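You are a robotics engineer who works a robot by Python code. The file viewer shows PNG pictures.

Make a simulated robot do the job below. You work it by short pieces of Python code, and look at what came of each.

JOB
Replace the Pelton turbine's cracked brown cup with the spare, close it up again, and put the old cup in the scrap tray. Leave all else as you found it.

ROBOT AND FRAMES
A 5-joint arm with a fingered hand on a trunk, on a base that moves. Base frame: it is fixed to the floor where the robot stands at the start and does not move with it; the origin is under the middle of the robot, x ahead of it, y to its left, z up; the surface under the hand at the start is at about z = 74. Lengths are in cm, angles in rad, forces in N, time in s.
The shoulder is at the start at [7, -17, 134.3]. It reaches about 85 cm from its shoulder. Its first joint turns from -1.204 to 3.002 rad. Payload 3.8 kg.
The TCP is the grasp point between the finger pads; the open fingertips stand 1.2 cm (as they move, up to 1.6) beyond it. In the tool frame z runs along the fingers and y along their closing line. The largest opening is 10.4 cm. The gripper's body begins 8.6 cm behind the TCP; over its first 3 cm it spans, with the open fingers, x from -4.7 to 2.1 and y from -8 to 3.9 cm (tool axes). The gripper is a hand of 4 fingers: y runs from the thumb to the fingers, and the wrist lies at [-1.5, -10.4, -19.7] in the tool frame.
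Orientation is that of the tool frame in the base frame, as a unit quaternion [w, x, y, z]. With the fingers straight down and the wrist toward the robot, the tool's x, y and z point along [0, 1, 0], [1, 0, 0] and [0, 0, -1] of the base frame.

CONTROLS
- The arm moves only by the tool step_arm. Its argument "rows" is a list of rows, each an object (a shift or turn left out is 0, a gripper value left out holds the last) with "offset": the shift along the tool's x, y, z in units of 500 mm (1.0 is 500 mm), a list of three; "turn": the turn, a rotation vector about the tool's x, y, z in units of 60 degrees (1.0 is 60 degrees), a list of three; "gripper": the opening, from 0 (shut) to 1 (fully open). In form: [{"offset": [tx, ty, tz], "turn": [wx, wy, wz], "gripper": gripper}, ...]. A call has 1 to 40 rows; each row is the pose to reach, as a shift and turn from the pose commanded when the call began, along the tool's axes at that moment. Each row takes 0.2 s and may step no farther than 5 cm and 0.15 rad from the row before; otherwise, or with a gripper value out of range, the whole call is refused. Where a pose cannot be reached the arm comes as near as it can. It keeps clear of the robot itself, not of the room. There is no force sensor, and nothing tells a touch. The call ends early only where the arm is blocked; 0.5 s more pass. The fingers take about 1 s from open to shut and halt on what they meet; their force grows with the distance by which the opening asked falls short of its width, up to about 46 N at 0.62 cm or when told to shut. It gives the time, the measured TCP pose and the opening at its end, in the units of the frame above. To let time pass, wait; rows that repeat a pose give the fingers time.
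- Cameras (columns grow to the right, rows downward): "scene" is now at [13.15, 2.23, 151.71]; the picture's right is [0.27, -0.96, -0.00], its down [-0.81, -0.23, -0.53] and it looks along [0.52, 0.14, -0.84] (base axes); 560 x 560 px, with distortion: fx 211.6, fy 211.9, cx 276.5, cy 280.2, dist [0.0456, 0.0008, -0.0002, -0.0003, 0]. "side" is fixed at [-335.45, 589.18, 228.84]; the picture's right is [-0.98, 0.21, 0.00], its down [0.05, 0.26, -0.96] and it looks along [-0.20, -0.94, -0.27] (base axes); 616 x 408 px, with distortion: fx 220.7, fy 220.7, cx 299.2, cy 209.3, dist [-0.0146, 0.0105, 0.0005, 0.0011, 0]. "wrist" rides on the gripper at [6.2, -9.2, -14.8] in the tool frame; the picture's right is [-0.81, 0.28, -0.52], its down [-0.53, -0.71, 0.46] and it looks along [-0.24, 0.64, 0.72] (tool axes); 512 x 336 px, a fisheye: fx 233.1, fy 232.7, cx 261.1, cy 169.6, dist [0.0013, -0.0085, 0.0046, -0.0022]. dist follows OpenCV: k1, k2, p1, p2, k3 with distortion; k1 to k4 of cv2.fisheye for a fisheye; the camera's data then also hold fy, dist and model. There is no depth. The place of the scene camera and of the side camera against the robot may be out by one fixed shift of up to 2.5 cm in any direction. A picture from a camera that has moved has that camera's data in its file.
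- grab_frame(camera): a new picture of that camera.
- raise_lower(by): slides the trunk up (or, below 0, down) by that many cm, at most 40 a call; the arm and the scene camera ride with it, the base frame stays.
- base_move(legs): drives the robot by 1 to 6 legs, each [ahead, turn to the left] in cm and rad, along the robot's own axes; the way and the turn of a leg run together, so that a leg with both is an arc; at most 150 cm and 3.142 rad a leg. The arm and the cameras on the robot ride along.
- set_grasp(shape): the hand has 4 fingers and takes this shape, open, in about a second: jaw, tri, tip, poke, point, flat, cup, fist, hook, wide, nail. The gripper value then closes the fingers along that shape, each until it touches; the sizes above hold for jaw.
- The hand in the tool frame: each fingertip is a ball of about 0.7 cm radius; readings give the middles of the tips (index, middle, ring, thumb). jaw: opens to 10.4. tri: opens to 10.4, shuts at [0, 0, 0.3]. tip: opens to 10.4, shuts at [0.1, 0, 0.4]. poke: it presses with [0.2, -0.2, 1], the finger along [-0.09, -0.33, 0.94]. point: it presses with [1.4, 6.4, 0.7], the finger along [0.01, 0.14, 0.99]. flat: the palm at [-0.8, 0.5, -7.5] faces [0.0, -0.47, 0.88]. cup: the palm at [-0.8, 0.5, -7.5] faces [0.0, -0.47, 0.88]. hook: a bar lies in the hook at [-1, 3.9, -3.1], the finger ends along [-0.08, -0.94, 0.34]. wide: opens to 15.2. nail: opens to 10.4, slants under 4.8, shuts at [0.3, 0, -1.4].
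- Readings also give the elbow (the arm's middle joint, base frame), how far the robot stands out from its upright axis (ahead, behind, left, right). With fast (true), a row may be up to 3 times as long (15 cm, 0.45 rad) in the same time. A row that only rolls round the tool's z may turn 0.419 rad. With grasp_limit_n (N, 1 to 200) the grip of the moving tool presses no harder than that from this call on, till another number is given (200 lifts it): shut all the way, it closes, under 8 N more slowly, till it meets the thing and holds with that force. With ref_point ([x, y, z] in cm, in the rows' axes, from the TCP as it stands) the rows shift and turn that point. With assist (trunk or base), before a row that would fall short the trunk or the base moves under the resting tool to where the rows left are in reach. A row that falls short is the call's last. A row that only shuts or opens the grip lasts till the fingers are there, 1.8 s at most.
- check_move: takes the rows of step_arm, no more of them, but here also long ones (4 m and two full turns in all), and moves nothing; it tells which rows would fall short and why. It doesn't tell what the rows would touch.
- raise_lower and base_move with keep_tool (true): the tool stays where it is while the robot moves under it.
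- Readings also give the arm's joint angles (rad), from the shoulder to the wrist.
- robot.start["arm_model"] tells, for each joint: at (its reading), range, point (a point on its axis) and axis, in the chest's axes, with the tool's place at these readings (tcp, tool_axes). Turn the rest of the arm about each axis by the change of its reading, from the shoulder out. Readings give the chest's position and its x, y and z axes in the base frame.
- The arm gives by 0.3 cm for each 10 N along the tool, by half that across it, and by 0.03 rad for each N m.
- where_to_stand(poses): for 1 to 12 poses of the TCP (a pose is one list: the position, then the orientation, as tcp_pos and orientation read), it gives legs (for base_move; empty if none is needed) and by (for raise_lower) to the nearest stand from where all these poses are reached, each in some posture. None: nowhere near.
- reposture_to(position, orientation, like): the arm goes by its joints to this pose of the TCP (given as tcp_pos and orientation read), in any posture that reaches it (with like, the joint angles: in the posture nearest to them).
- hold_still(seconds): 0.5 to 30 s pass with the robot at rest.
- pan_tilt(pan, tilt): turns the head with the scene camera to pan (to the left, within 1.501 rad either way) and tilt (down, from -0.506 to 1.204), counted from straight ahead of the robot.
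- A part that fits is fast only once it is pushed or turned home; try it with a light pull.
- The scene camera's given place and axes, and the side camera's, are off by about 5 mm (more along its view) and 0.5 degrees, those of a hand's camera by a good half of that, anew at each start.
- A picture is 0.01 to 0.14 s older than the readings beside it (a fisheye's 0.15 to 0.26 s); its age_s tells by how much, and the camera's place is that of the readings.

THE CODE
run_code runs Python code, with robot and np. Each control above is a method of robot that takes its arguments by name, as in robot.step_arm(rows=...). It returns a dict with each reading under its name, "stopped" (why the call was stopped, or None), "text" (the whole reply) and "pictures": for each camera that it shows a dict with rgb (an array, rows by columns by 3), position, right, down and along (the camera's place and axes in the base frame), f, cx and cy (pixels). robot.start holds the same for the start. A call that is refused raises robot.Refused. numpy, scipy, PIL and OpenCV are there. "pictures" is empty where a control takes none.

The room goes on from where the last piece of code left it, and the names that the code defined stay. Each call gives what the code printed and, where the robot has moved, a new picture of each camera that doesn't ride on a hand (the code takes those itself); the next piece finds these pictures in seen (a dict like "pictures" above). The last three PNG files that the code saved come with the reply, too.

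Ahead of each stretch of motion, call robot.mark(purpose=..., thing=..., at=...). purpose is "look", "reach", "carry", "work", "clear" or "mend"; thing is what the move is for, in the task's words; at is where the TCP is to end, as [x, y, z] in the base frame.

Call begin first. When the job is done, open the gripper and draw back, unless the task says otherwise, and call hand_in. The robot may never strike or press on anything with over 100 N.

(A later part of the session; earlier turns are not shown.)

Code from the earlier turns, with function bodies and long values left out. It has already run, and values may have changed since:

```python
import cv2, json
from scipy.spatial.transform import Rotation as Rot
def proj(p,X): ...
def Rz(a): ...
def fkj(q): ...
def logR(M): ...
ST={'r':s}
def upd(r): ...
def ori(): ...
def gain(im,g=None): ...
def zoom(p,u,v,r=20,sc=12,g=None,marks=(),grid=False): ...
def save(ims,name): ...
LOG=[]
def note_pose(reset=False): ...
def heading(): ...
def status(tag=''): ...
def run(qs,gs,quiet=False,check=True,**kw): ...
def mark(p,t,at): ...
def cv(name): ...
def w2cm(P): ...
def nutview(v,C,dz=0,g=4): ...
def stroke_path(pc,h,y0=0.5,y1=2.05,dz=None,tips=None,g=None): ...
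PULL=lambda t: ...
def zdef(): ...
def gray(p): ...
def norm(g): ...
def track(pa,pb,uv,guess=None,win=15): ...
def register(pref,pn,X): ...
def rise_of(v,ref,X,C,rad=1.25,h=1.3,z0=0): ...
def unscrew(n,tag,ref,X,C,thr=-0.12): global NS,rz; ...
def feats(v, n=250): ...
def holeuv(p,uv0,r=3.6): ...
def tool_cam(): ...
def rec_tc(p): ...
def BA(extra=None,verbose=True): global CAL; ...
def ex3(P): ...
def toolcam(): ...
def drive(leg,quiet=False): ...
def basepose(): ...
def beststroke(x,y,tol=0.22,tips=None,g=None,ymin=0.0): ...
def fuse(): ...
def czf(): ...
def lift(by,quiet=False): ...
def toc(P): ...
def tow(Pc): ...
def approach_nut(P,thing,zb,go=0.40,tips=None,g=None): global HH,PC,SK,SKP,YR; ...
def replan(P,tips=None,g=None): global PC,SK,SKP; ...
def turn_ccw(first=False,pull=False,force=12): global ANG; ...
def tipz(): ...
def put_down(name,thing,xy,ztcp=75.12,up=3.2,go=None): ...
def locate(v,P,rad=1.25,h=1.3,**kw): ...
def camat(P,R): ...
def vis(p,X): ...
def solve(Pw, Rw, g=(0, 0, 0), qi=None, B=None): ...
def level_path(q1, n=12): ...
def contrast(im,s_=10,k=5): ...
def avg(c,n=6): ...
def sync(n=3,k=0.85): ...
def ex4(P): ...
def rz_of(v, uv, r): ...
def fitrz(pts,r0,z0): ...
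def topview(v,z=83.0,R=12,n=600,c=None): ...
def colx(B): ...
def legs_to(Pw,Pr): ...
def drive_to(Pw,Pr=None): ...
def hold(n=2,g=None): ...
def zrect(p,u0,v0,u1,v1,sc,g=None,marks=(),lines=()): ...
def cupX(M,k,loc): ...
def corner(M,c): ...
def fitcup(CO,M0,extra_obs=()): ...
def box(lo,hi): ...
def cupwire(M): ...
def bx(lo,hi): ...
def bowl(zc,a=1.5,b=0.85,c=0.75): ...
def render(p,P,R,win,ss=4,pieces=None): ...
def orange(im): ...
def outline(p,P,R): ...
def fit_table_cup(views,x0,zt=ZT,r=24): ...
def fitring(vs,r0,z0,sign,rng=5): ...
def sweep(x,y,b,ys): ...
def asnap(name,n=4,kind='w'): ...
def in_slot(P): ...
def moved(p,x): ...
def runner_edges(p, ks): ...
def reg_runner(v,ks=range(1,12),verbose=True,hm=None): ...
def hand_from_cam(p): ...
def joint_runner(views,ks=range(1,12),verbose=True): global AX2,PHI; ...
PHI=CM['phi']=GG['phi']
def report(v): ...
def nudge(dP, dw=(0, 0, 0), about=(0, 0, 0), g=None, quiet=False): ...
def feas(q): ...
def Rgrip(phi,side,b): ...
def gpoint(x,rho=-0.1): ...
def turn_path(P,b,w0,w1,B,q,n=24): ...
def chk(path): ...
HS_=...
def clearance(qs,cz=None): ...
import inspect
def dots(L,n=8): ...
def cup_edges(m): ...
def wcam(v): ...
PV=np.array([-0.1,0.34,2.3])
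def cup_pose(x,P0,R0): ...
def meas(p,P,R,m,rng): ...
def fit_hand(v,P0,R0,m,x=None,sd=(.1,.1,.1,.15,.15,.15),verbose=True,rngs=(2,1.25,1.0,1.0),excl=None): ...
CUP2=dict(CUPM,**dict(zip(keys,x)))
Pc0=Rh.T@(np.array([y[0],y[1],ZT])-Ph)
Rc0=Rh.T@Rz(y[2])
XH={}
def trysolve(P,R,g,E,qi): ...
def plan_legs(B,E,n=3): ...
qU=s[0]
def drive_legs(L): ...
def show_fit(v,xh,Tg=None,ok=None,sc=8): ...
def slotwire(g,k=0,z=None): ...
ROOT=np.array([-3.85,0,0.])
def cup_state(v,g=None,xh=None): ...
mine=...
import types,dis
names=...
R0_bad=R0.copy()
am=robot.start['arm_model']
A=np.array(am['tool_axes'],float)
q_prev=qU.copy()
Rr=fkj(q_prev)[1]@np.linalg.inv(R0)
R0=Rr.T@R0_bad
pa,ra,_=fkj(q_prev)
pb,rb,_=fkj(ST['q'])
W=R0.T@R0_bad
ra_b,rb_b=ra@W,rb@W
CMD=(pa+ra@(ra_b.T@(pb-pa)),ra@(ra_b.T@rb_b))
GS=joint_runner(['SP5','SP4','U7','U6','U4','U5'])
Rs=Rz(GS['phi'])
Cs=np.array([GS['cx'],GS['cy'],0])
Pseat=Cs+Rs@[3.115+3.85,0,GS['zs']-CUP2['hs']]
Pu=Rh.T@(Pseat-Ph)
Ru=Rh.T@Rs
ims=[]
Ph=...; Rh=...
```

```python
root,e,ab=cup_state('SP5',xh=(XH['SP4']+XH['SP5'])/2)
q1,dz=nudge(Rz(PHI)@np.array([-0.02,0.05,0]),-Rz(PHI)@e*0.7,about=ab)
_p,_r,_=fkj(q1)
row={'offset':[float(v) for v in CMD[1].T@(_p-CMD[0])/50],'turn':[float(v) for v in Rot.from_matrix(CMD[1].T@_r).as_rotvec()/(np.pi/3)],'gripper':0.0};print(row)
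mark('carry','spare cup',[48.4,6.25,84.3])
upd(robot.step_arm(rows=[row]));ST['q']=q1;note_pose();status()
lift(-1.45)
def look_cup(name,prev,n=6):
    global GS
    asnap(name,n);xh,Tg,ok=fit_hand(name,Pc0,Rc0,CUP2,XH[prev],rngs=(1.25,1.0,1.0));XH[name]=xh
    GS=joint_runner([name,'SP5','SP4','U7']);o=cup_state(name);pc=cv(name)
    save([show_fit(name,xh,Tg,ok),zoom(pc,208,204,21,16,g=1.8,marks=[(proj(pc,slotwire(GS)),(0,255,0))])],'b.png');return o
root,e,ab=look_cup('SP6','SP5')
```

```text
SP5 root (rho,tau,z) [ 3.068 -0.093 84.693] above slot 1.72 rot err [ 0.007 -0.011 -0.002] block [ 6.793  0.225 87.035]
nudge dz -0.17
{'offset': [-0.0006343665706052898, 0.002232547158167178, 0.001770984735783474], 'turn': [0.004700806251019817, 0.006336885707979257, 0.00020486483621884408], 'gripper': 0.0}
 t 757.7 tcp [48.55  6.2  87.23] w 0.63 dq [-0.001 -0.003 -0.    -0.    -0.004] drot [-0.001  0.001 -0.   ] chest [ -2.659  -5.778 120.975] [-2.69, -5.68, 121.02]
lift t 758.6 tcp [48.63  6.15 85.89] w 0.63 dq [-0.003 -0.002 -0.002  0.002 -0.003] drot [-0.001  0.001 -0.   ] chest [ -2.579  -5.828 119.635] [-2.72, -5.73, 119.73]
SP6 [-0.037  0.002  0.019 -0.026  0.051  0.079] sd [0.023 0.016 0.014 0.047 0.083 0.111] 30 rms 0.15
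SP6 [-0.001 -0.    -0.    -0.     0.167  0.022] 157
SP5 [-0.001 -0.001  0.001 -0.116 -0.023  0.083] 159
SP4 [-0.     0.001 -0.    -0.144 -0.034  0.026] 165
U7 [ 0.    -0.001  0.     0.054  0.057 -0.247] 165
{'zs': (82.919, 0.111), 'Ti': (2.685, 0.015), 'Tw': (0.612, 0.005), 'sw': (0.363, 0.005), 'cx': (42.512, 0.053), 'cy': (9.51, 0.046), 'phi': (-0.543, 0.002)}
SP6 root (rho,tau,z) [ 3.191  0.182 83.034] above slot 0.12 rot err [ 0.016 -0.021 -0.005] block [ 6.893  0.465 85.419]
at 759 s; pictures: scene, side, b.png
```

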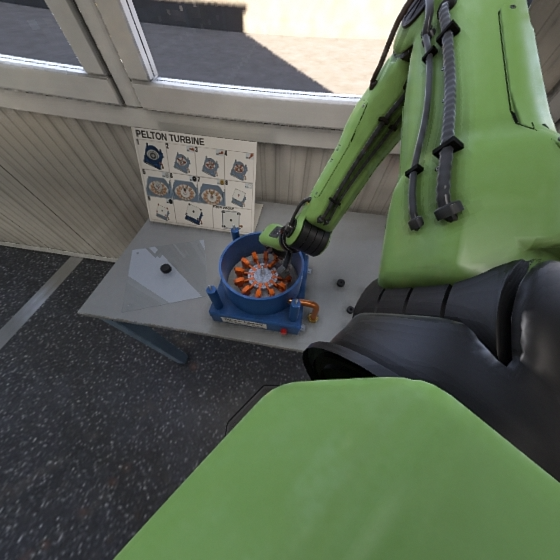

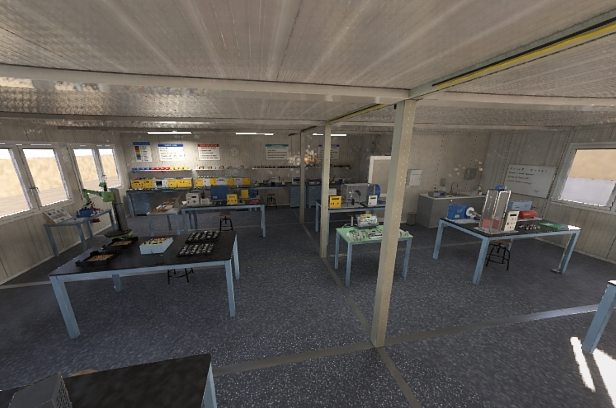

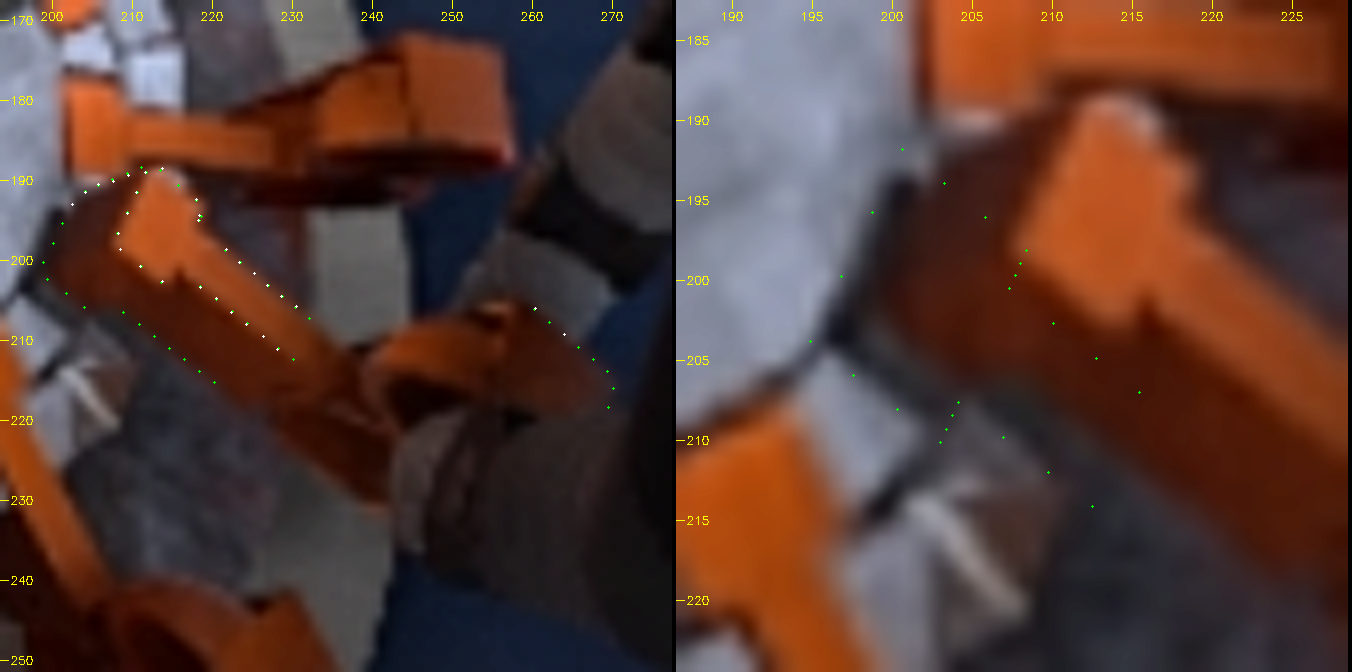

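```python
xa=(XH['SP4']+XH['SP5'])/2
cup_state('SP5',xh=xa);cup_state('SP6',xh=xa)
def fit_hand2(v,xprior,sd=(.015,.03,.03,.04,.04,.04)):
    P0,R0_=cup_pose(xprior,Pc0,Rc0);x,Tg,ok=fit_hand(v,P0,R0_,CUP2,None,sd=sd,rngs=(1.25,1,1));P,R=cup_pose(x,P0,R0_)
    w=logR(Rc0.T@R);return np.r_[w,Rc0.T@(P+R@PV-Pc0)-PV],Tg,ok
for v in('SP5','SP6'):
    xh,Tg,ok=fit_hand2(v,xa);print(xh);cup_state(v,xh=xh);XH[v]=xh
pc=cv('SP6');PH,RH=cup_pose(XH['SP6'],Pc0,Rc0);Ph,Rh=hand_from_cam(pc)
bot=np.array([(-2.4,-.256),(-3.484,-.256),(-3.484,-.493),(-4.214,-.493),(-4.214,.493),(-3.484,.493),(-3.484,.256),(-2.4,.256)]);Xb=np.vstack([np.linspace(bot[i],bot[i+1],4) for i in range(7)]);Xb=np.c_[Xb,np.zeros(len(Xb))]
Xw=Ph+(PH+Xb@RH.T)@Rh.T;Xd=Xw.copy();Xd[:,2]=GS['zs']
save([zoom(pc,206,204,18,20,g=3.0,marks=[(proj(pc,slotwire(GS)),(0,255,0)),(proj(pc,Xw),(255,255,255)),(proj(pc,Xd),(0,200,255))]),zoom(cv('U6'),206,204,18,20,g=3.0,marks=[(proj(cv('U6'),slotwire(GS)),(0,255,0))])],'b.png')
```

```text
SP5 root (rho,tau,z) [ 3.045 -0.147 84.736] above slot 1.82 rot err [ 0.007 -0.01  -0.002] block [ 6.772  0.169 87.077]
SP6 root (rho,tau,z) [ 3.076  0.048 83.209] above slot 0.29 rot err [ 0.003 -0.002 -0.   ] block [ 6.821  0.379 85.518]
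SP5 [ 0.008 -0.005 -0.002  0.004 -0.005  0.006] sd [0.009 0.013 0.01  0.018 0.024 0.028] 47 rms 0.26
[-0.042  0.016  0.022 -0.09  -0.036  0.191]
SP5 root (rho,tau,z) [ 3.06  -0.128 84.721] above slot 1.80 rot err [ 0.015 -0.015 -0.003] block [ 6.776  0.164 87.083]
SP6 [ 0.002 -0.013 -0.007  0.015  0.001  0.006] sd [0.013 0.014 0.011 0.019 0.027 0.031] 31 rms 0.15
[-0.048  0.008  0.017 -0.079 -0.029  0.19 ]
SP6 root (rho,tau,z) [ 3.118  0.08  83.166] above slot 0.25 rot err [ 0.005 -0.015 -0.007] block [ 6.836  0.381 85.524]
at 759 s; pictures: b.png
```

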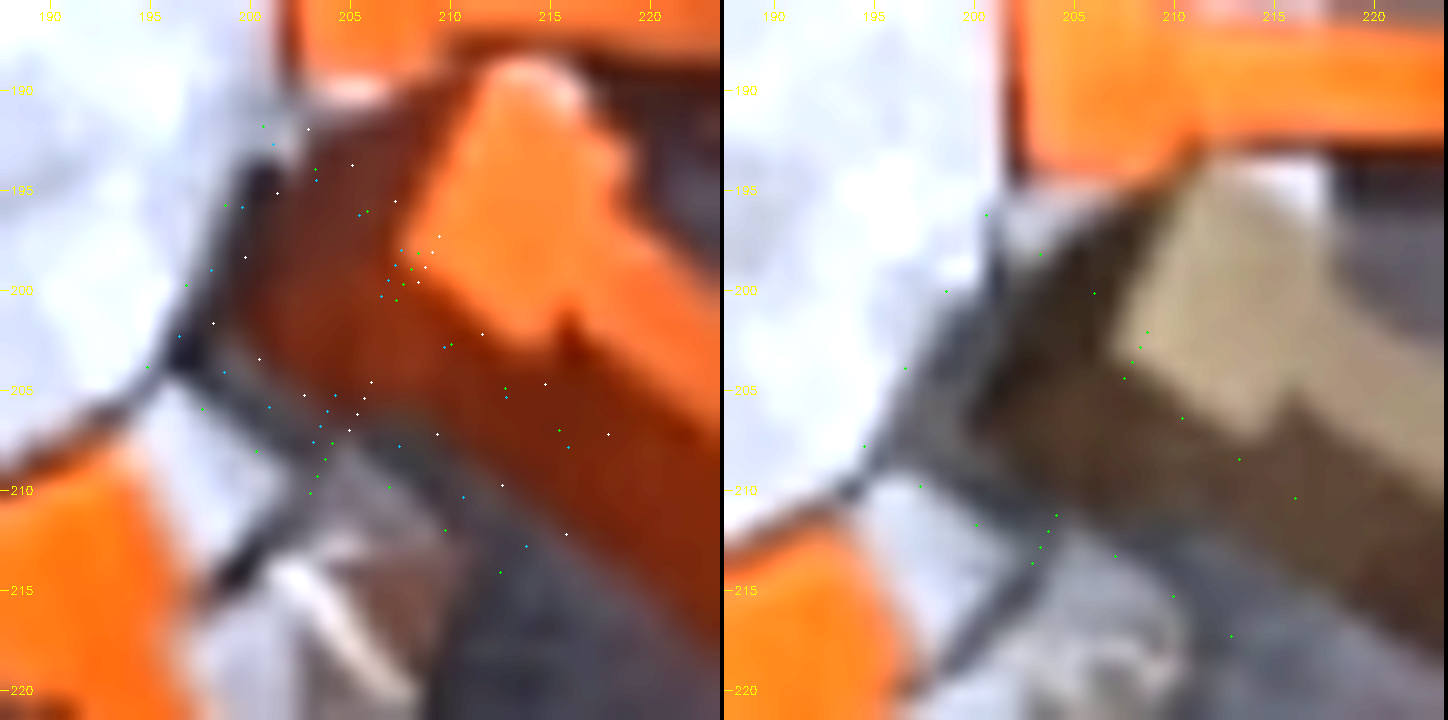

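```python
root,e,ab=cup_state('SP6')
q1,dz=nudge(Rz(PHI)@np.array([0.0,-0.07,0]),-Rz(PHI)@np.array([0,-0.008,-0.003]),about=ab)
run([q1],[0],check=False)
def look_cup(name,prev,n=8,sd=(.015,.03,.03,.04,.04,.04)):
    global GS
    asnap(name,n);xh,Tg,ok=fit_hand2(name,XH[prev] if isinstance(prev,str) else prev,sd);XH[name]=xh;print(xh)
    GS=joint_runner([name,'SP5','SP4','U7']);o=cup_state(name);pc=cv(name)
    PH,RH=cup_pose(xh,Pc0,Rc0);Ph,Rh=hand_from_cam(pc);Xw=Ph+(PH+Xb@RH.T)@Rh.T;Xd=Xw.copy();Xd[:,2]=GS['zs']
    save([show_fit(name,xh,Tg,ok),zoom(pc,206,202,18,19,g=2.6,marks=[(proj(pc,slotwire(GS)),(0,255,0)),(proj(pc,Xd),(0,200,255))])],'b.png');return o
root,e,ab=look_cup('SP7',xa)
```

```text
SP6 root (rho,tau,z) [ 3.118  0.08  83.166] above slot 0.25 rot err [ 0.005 -0.015 -0.007] block [ 6.836  0.381 85.524]
nudge dz 0.06
 t 759.0 tcp [48.64  6.15 85.86] w 0.63 dq [-0.008  0.011 -0.003 -0.005  0.013] drot [-0.002 -0.003 -0.005] chest [ -2.556  -5.767 119.576] [-2.69, -5.71, 119.73]
SP7 [ 0.006 -0.014 -0.006  0.015  0.003  0.007] sd [0.012 0.014 0.011 0.019 0.027 0.031] 32 rms 0.16
[-0.044  0.006  0.018 -0.079 -0.027  0.191]
SP7 [-0.004 -0.002  0.001  0.037 -0.004  0.019] 157
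SP5 [-0.001 -0.001  0.    -0.108  0.005  0.085] 159
SP4 [-0.     0.001 -0.    -0.139 -0.018  0.018] 165
U7 [ 0.    -0.    -0.     0.056  0.082 -0.269] 165
{'zs': (82.97, 0.107), 'Ti': (2.677, 0.015), 'Tw': (0.61, 0.005), 'sw': (0.362, 0.005), 'cx': (42.498, 0.047), 'cy': (9.52, 0.042), 'phi': (-0.544, 0.002)}
SP7 root (rho,tau,z) [ 3.12   0.085 83.201] above slot 0.23 rot err [ 0.008 -0.012 -0.006] block [ 6.845  0.384 85.549]
at 759 s; pictures: scene, side, b.png
```

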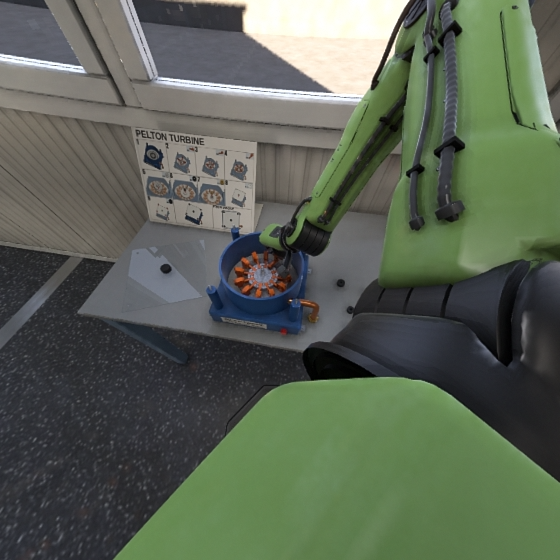

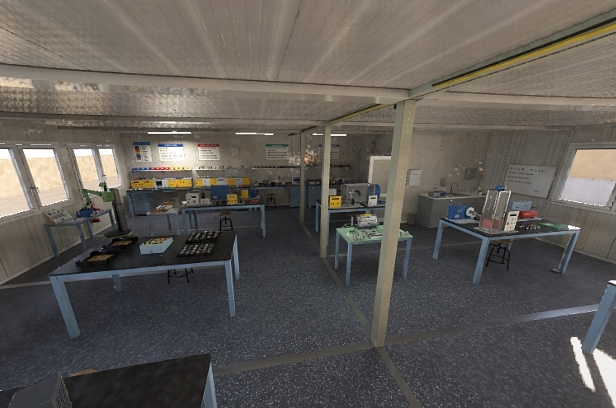

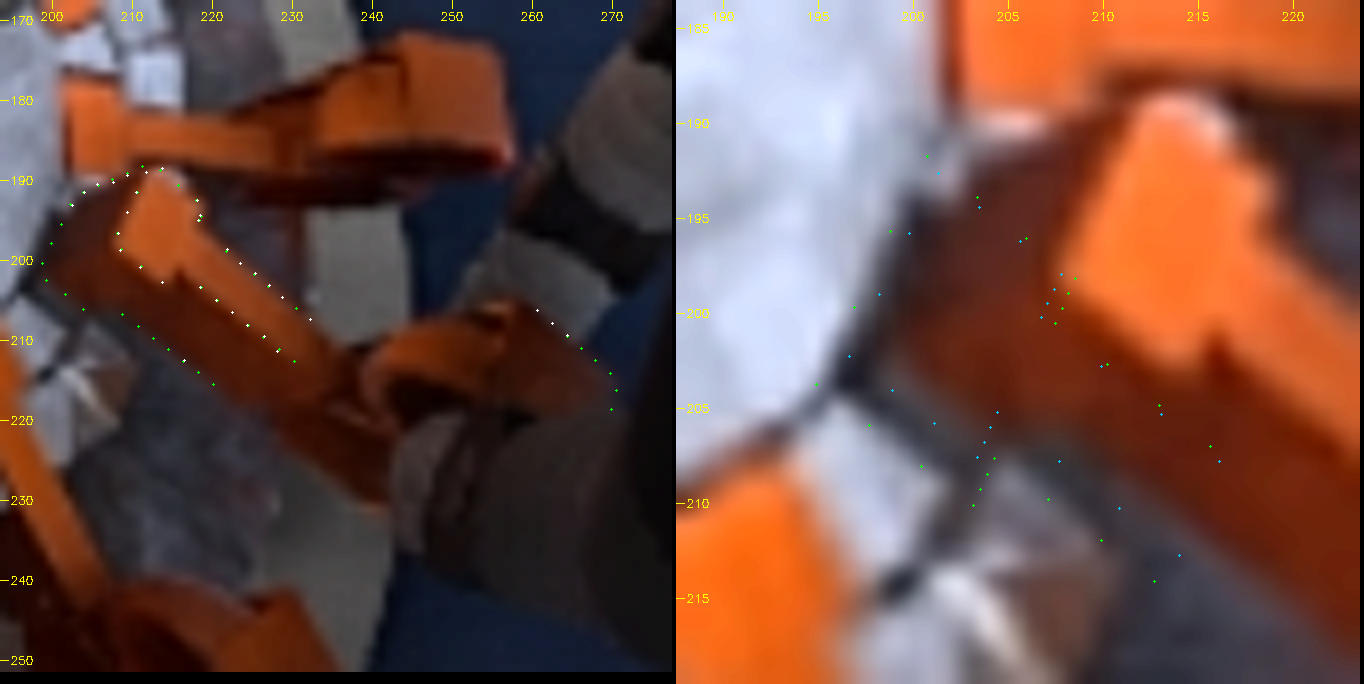

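```python
q1,dz=nudge(Rz(PHI)@np.array([0.0,-0.01,0]),-Rz(PHI)@np.array([0.004,-0.008,-0.004]),about=ab)
run([q1,q1],[0,0],check=False)
root,e,ab=look_cup('SP8',xa)
```

```text
nudge dz -0.1
 t 759.4 tcp [48.53  6.2  85.69] w 0.63 dq [-0.005  0.004 -0.005  0.002  0.002] drot [-0.004 -0.003  0.002] chest [ -2.692  -5.719 119.536] [-2.68, -5.76, 119.73]
SP8 [ 0.     0.     0.003 -0.001  0.006  0.004] sd [0.013 0.015 0.012 0.021 0.027 0.031] 31 rms 0.21
[-0.05   0.021  0.027 -0.095 -0.024  0.189]
SP8 [ 0.    -0.    -0.001 -0.159  0.16   0.103] 159
SP5 [-0.001 -0.001  0.001 -0.063 -0.006  0.046] 159
SP4 [-0.001  0.001  0.    -0.103 -0.03  -0.006] 165
U7 [ 0.    -0.001  0.001  0.093  0.074 -0.334] 165
{'zs': (82.955, 0.116), 'Ti': (2.671, 0.015), 'Tw': (0.608, 0.005), 'sw': (0.361, 0.005), 'cx': (42.529, 0.064), 'cy': (9.499, 0.05), 'phi': (-0.543, 0.002)}
SP8 root (rho,tau,z) [ 3.039  0.015 83.232] above slot 0.28 rot err [-0.     0.011  0.008] block [ 6.812  0.387 85.49 ]
at 759 s; pictures: scene, side, b.png
```

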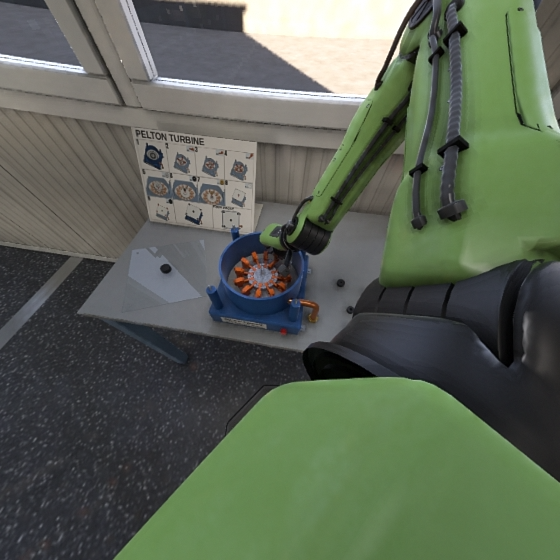

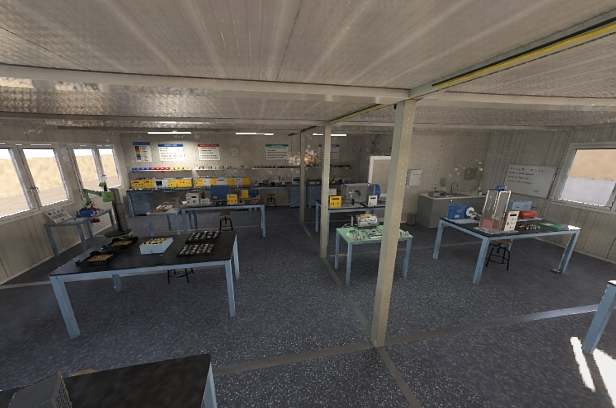

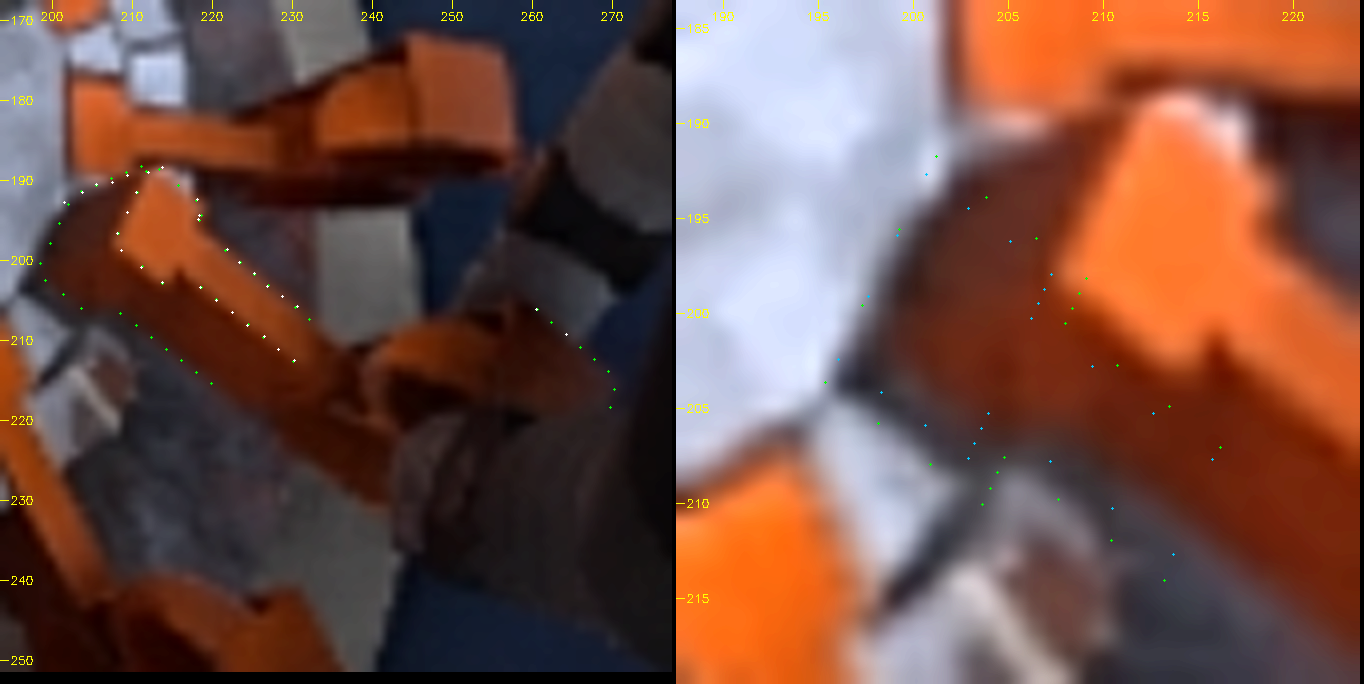

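```python
root,e,ab=look_cup('SP9',xa,n=10)
cup_state('SP9',xh=(XH['SP6']+XH['SP7']+XH['SP8']+XH['SP9'])/4)
ims=[]
for v in('SP7','SP9'):
    im=zoom(cv(v),205,202,16,22,g=2.0);ims.append(im)
save(ims,'c.png')
```

```text
SP9 [ 0.     0.001  0.005 -0.001  0.009  0.006] sd [0.013 0.015 0.012 0.021 0.028 0.032] 31 rms 0.22
[-0.05   0.022  0.029 -0.096 -0.022  0.19 ]
SP9 [ 0.    -0.    -0.001 -0.157  0.161  0.101] 159
SP5 [-0.001 -0.001  0.001 -0.063 -0.007  0.046] 159
SP4 [-0.001  0.001  0.    -0.103 -0.029 -0.006] 165
U7 [ 0.    -0.001  0.001  0.093  0.074 -0.333] 165
{'zs': (82.954, 0.116), 'Ti': (2.671, 0.015), 'Tw': (0.608, 0.005), 'sw': (0.361, 0.005), 'cx': (42.529, 0.064), 'cy': (9.499, 0.05), 'phi': (-0.543, 0.002)}
SP9 root (rho,tau,z) [ 3.038  0.011 83.234] above slot 0.28 rot err [-0.     0.012  0.011] block [ 6.812  0.392 85.488]
SP9 root (rho,tau,z) [ 3.061  0.035 83.204] above slot 0.25 rot err [0.002 0.005 0.004] block [ 6.82   0.388 85.488]
at 759 s; pictures: b.png, c.png
```

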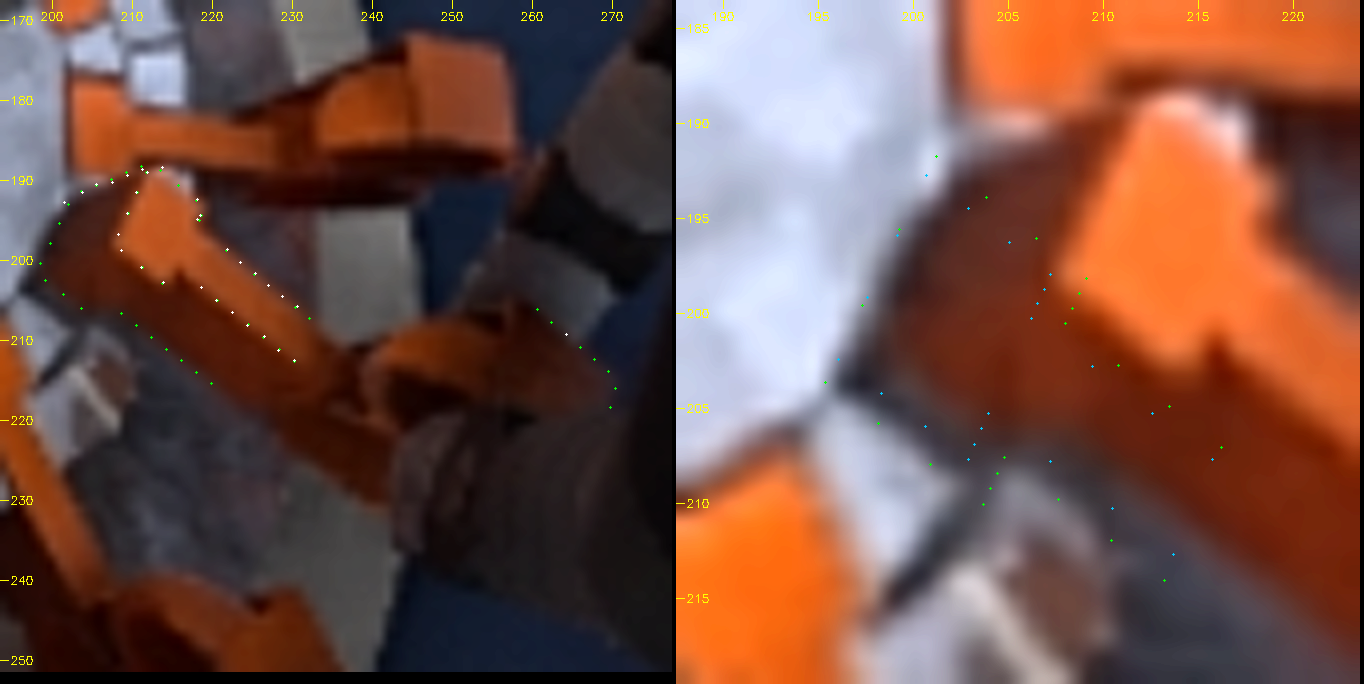

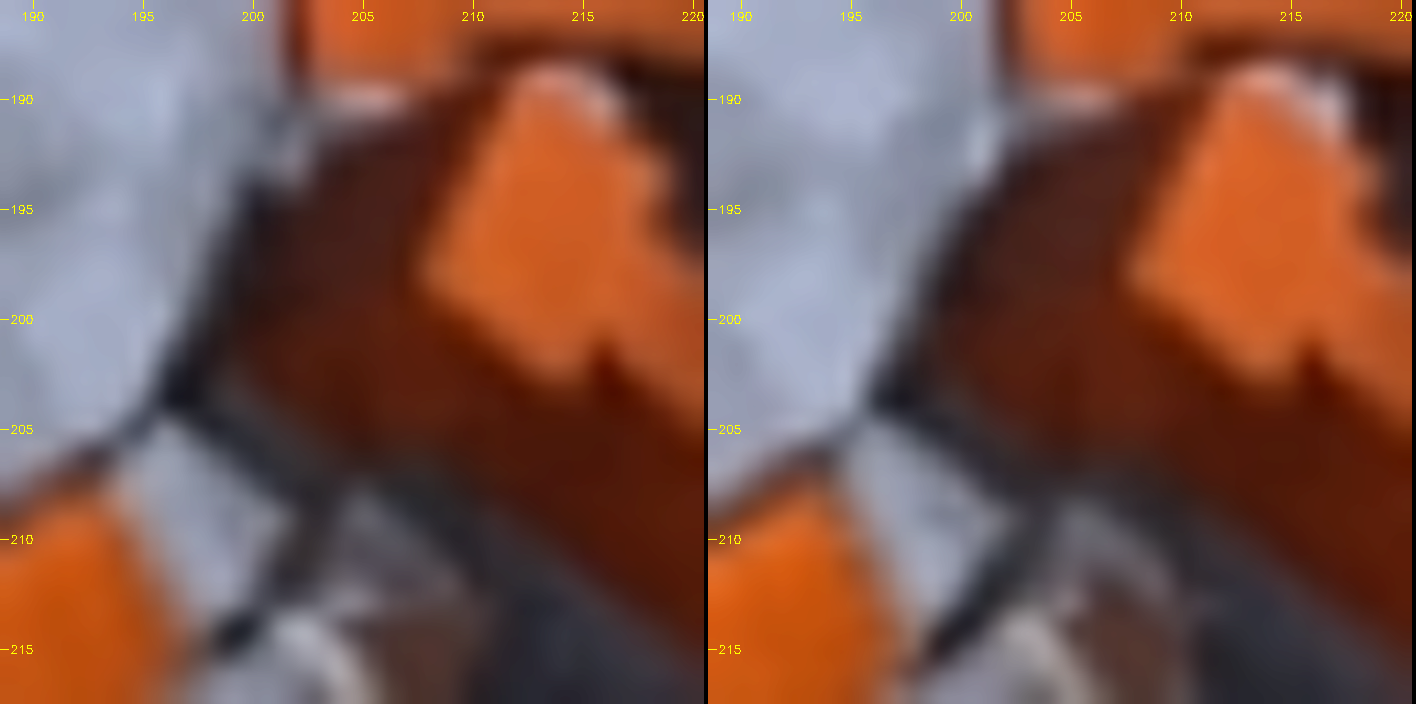

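```python
xb=(XH['SP6']+XH['SP7']+XH['SP8']+XH['SP9'])/4
mark('work','spare cup',[48.5,6.2,84.2])
lift(-0.6)
root,e,ab=look_cup('SP10',xb)
save([zoom(cv(v),215,204,26,13,g=2.0) for v in('SP9','SP10')],'c.png')
```

```text
lift t 760.2 tcp [48.71  6.25 85.14] w 0.63 dq [-0.002 -0.    -0.003  0.004 -0.002] drot [-0.002 -0.002  0.002] chest [ -2.512  -5.669 118.986] [-2.74, -5.67, 119.16]
SP10 [ 0.001  0.034  0.028  0.043 -0.011  0.009] sd [0.013 0.015 0.013 0.024 0.031 0.036] 31 rms 0.3
[-0.047  0.049  0.05  -0.044 -0.035  0.199]
SP10 [ 0.    -0.002 -0.001  0.018  0.076  0.053] 158
SP5 [-0.001 -0.001  0.001 -0.085  0.002  0.065] 159
SP4 [-0.     0.001  0.    -0.122 -0.024 -0.004] 165
U7 [ 0.    -0.001  0.     0.071  0.082 -0.32 ] 165
{'zs': (82.992, 0.106), 'Ti': (2.669, 0.014), 'Tw': (0.607, 0.005), 'sw': (0.361, 0.004), 'cx': (42.497, 0.046), 'cy': (9.502, 0.048), 'phi': (-0.543, 0.002)}
SP10 root (rho,tau,z) [ 3.147 -0.06  82.703] above slot -0.29 rot err [0.006 0.039 0.032] block [ 6.971  0.387 84.859]
at 760 s; pictures: scene, side, b.png, c.png
```

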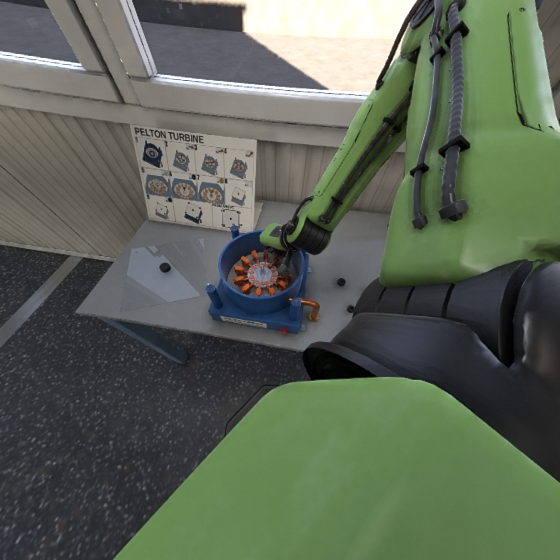

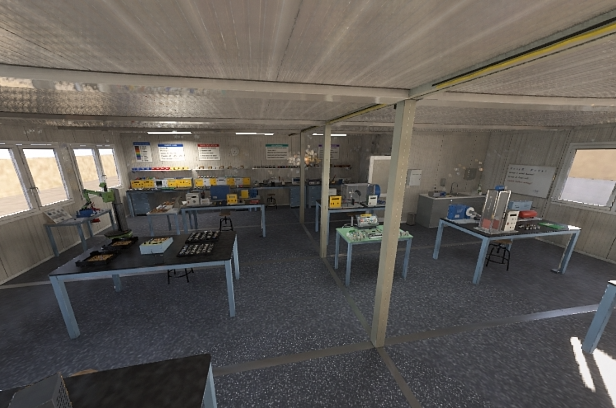

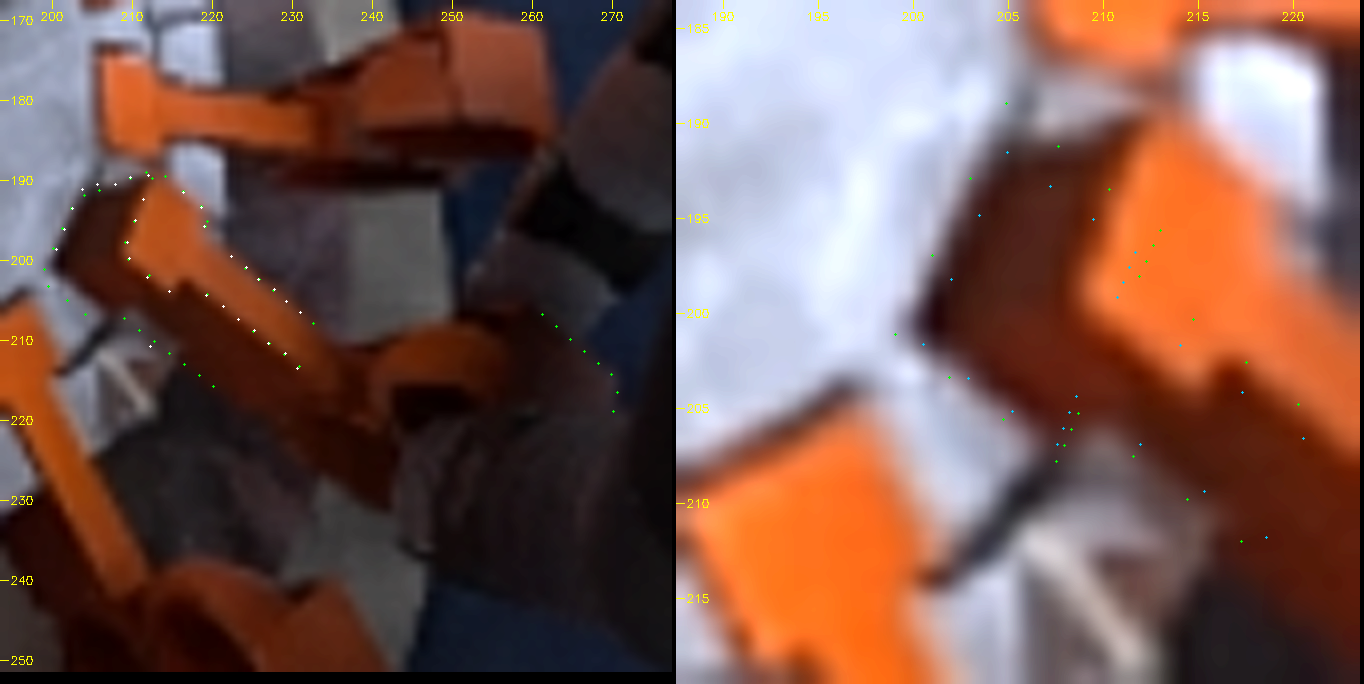

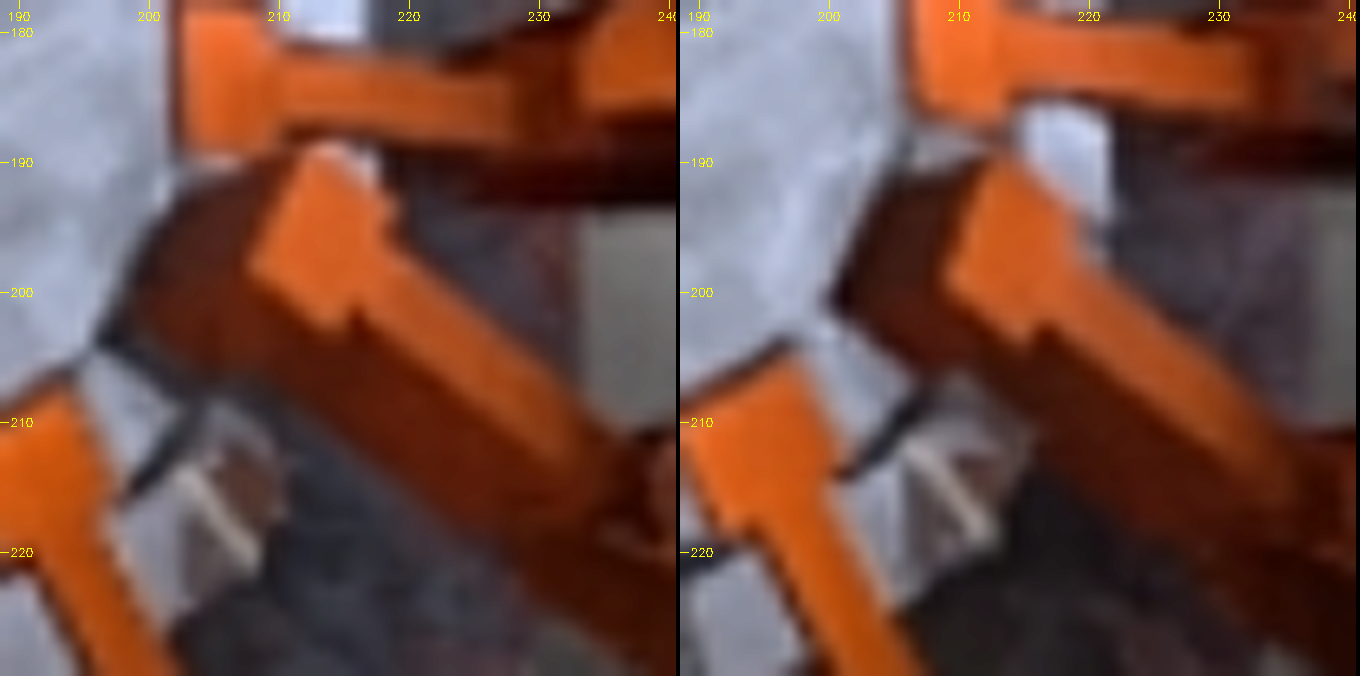

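```python
lift(-0.65)
asnap('SP11',8)
def excl_in_slot():
    n=[5,4,3,3,2,7,7,4,3,7,6,2];ex=[1,1,1,0,0,0,1,0,0,0,0,0];return np.concatenate([[bool(e)]*k for e,k in zip(ex,n)])
def fit_top(v,xprior,sd=(.02,.04,.04,.05,.05,.05)):
    P0,R0_=cup_pose(xprior,Pc0,Rc0);x,Tg,ok=fit_hand(v,P0,R0_,CUP2,None,sd=sd,rngs=(1.75,1.25,1),excl=excl_in_slot());P,R=cup_pose(x,P0,R0_)
    w=logR(Rc0.T@R);return np.r_[w,Rc0.T@(P+R@PV-Pc0)-PV],Tg,ok
for v in('SP10','SP11'): XH[v]=fit_top(v,xb)[0];print(XH[v])
GS=joint_runner(['SP11','SP10','SP5','SP4','U7']);cup_state('SP10');cup_state('SP11')
save([zoom(cv(v),232,204,42,8,g=2.0) for v in('SP10','SP11')],'c.png')
```

```text
lift t 761.0 tcp [48.62  6.19 84.56] w 0.63 dq [-0.002 -0.    -0.005  0.002 -0.002] drot [-0.002 -0.002  0.002] chest [ -2.602  -5.729 118.406] [-2.68, -5.66, 118.44]
SP10 [-0.     0.036  0.034  0.036 -0.001  0.015] sd [0.017 0.031 0.021 0.045 0.036 0.045] 22 rms 0.14
[-0.048  0.051  0.056 -0.051 -0.025  0.205]
SP11 [ 0.004  0.024  0.018 -0.003  0.011 -0.003] sd [0.017 0.032 0.022 0.035 0.033 0.04 ] 25 rms 0.29
[-0.044  0.039  0.04  -0.091 -0.015  0.186]
SP11 [-0.001 -0.002  0.001  0.07   0.035  0.017] 160
SP10 [ 0.    -0.001 -0.001 -0.001  0.062  0.041] 158
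SP5 [-0.001 -0.001  0.001 -0.108 -0.009  0.058] 159
SP4 [-0.     0.001 -0.    -0.141 -0.03   0.003] 165
U7 [ 0.    -0.     0.     0.055  0.069 -0.308] 165
{'zs': (82.948, 0.088), 'Ti': (2.677, 0.013), 'Tw': (0.607, 0.004), 'sw': (0.36, 0.004), 'cx': (42.492, 0.043), 'cy': (9.501, 0.045), 'phi': (-0.543, 0.001)}
SP10 root (rho,tau,z) [ 3.131 -0.097 82.701] above slot -0.25 rot err [0.005 0.041 0.039] block [ 6.956  0.38  84.849]
SP11 root (rho,tau,z) [ 3.101 -0.012 81.999] above slot -0.95 rot err [0.007 0.028 0.024] block [ 6.904  0.403 84.198]
at 761 s; pictures: scene, side, c.png
```

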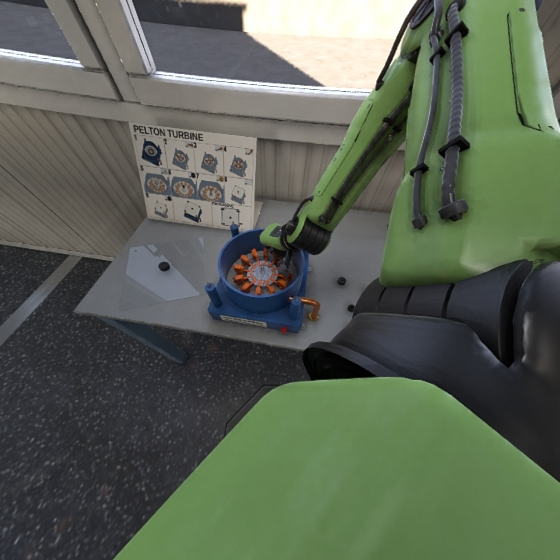

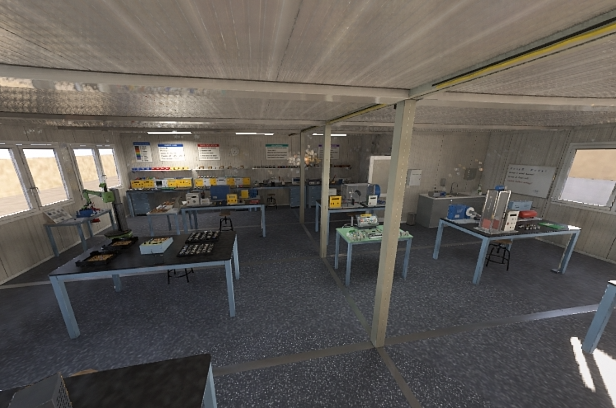

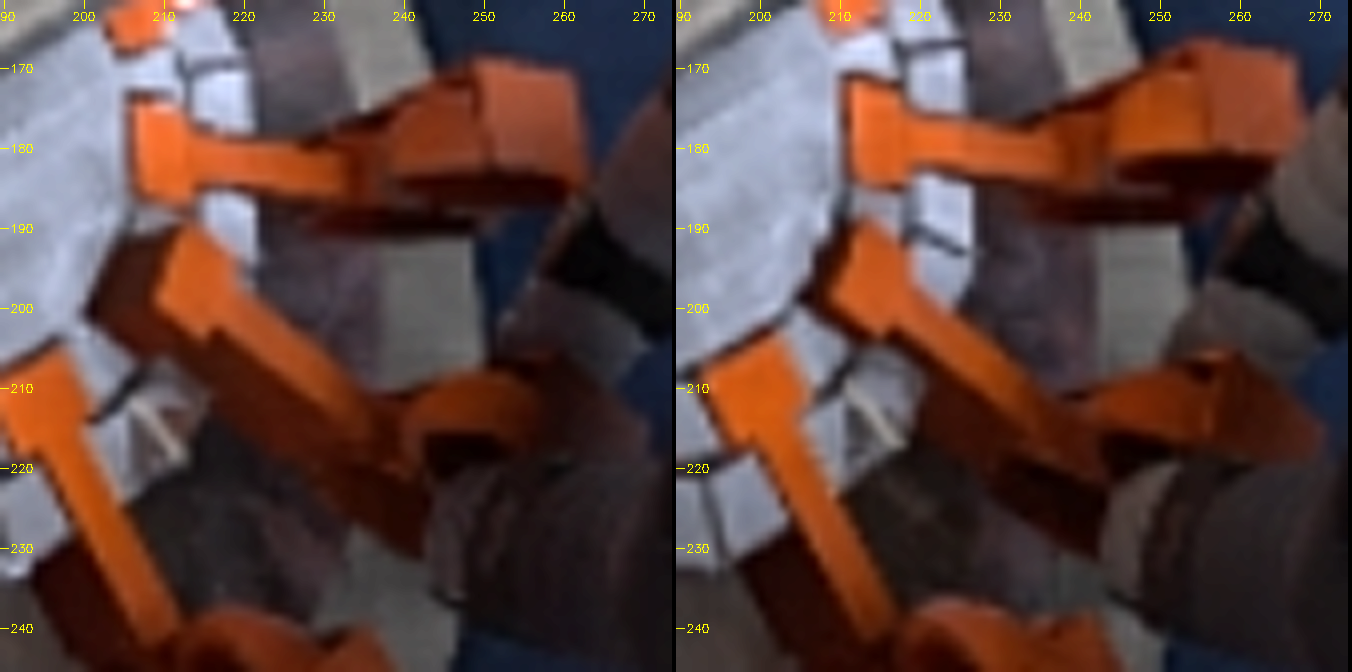

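```python
lift(-0.45)
asnap('SP12',8)
XH['SP12']=fit_top('SP12',XH['SP11'])[0];print(XH['SP12'])
GS=joint_runner(['SP12','SP11','SP5','SP4','U7']);cup_state('SP12')
save([zoom(cv(v),232,204,42,8,g=2.0) for v in('SP12','U4')],'c.png')
```

```text
lift t 761.6 tcp [48.73  6.36 84.2 ] w 0.63 dq [-0.007  0.014 -0.005 -0.003  0.014] drot [-0.002 -0.004 -0.   ] chest [ -2.492  -5.559 118.046] [-2.86, -5.64, 118.0]
SP12 [ 0.004 -0.013 -0.018 -0.02  -0.038 -0.032] sd [0.019 0.029 0.022 0.039 0.044 0.053] 18 rms 0.21
[-0.041  0.026  0.023 -0.111 -0.055  0.157]
SP12 [ 0.    -0.001  0.001 -0.069  0.102  0.185] 159
SP11 [-0.001 -0.002  0.     0.074  0.029 -0.006] 160
SP5 [-0.001 -0.001  0.    -0.104 -0.015  0.039] 159
SP4 [-0.     0.002 -0.    -0.137 -0.034 -0.002] 165
U7 [ 0.    -0.001 -0.     0.061  0.064 -0.321] 165
{'zs': (82.906, 0.095), 'Ti': (2.68, 0.013), 'Tw': (0.607, 0.004), 'sw': (0.36, 0.004), 'cx': (42.507, 0.049), 'cy': (9.5, 0.046), 'phi': (-0.544, 0.001)}
SP12 root (rho,tau,z) [ 3.03   0.129 81.604] above slot -1.30 rot err [0.011 0.016 0.003] block [ 6.814  0.456 83.849]
at 762 s; pictures: scene, side, c.png
```

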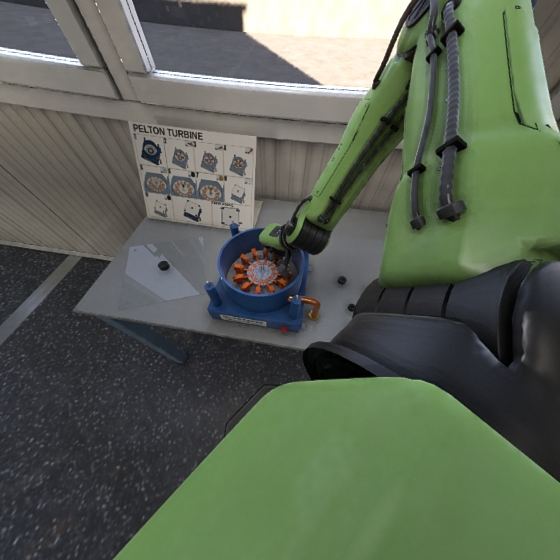

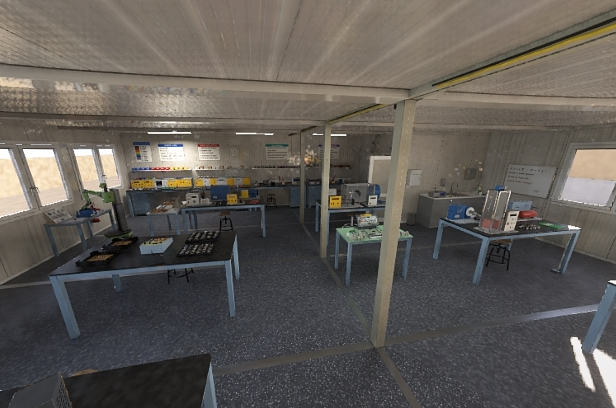

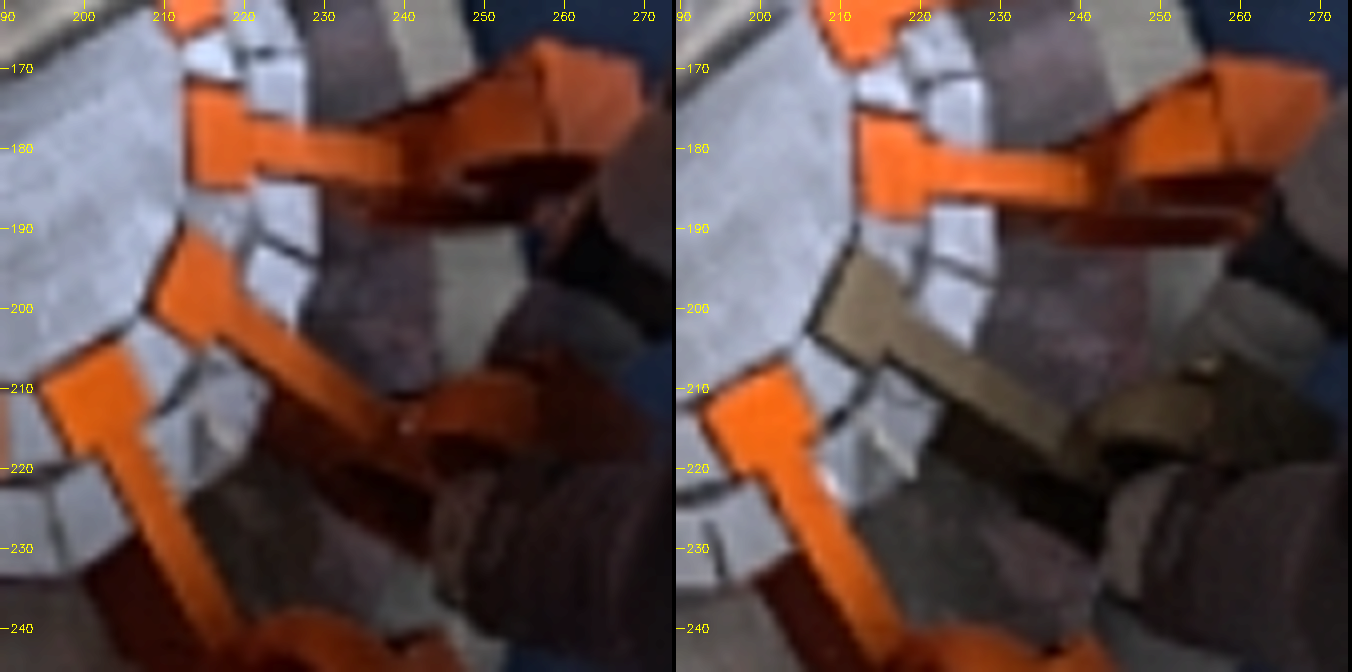

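```python
lift(-0.25)
asnap('SP13',8)
GS=joint_runner(['SP13','SP12','SP5','SP4','U7'])
def rect(v,z,half=4.6,n=700,g=2.0,c=None):
    pc=cv(v);u=np.linspace(-1,1,n);c=np.array([GS['cx'],GS['cy']]) if c is None else c
    A=np.stack(np.meshgrid(2.2+(u+1)*half/2*1.3,-u*half/2*1.3),-1).reshape(-1,2);Xw=np.c_[A@Rz(GS['phi'])[:2,:2].T+c,np.full(len(A),z)]
    uv=proj(pc,Xw).reshape(n,n,2).astype(np.float32);return gain(cv2.remap(pc['rgb'],uv[...,0],uv[...,1],cv2.INTER_CUBIC),g)
save([rect(v,GS['zs'],n=480) for v in('SP12','SP13','U4')],'c.png');print(ST['r']['fingertips'])
```

```text
lift t 762.4 tcp [48.57  6.34 84.17] w 0.67 dq [-0.005  0.014 -0.001 -0.007  0.016] drot [-0.    -0.007 -0.004] chest [ -2.652  -5.579 118.016] [-2.9, -5.71, 117.81]
SP13 [-0.001 -0.002  0.    -0.011  0.064 -0.01 ] 159
SP12 [ 0.    -0.001  0.001 -0.034  0.108  0.2  ] 159
SP5 [-0.001 -0.001  0.    -0.069 -0.009  0.042] 159
SP4 [-0.001  0.001 -0.    -0.109 -0.036 -0.016] 165
U7 [ 0.    -0.001 -0.     0.084  0.07  -0.352] 165
{'zs': (82.976, 0.091), 'Ti': (2.668, 0.012), 'Tw': (0.604, 0.004), 'sw': (0.358, 0.004), 'cx': (42.511, 0.049), 'cy': (9.481, 0.053), 'phi': (-0.544, 0.001)}
[[0.18, 0.87, 0.42], [-0.81, -0.2, -5.88], [-2.46, -0.51, -6.58], [-0.07, -1.07, 0.15]]
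at 762 s; pictures: scene, side, c.png
```

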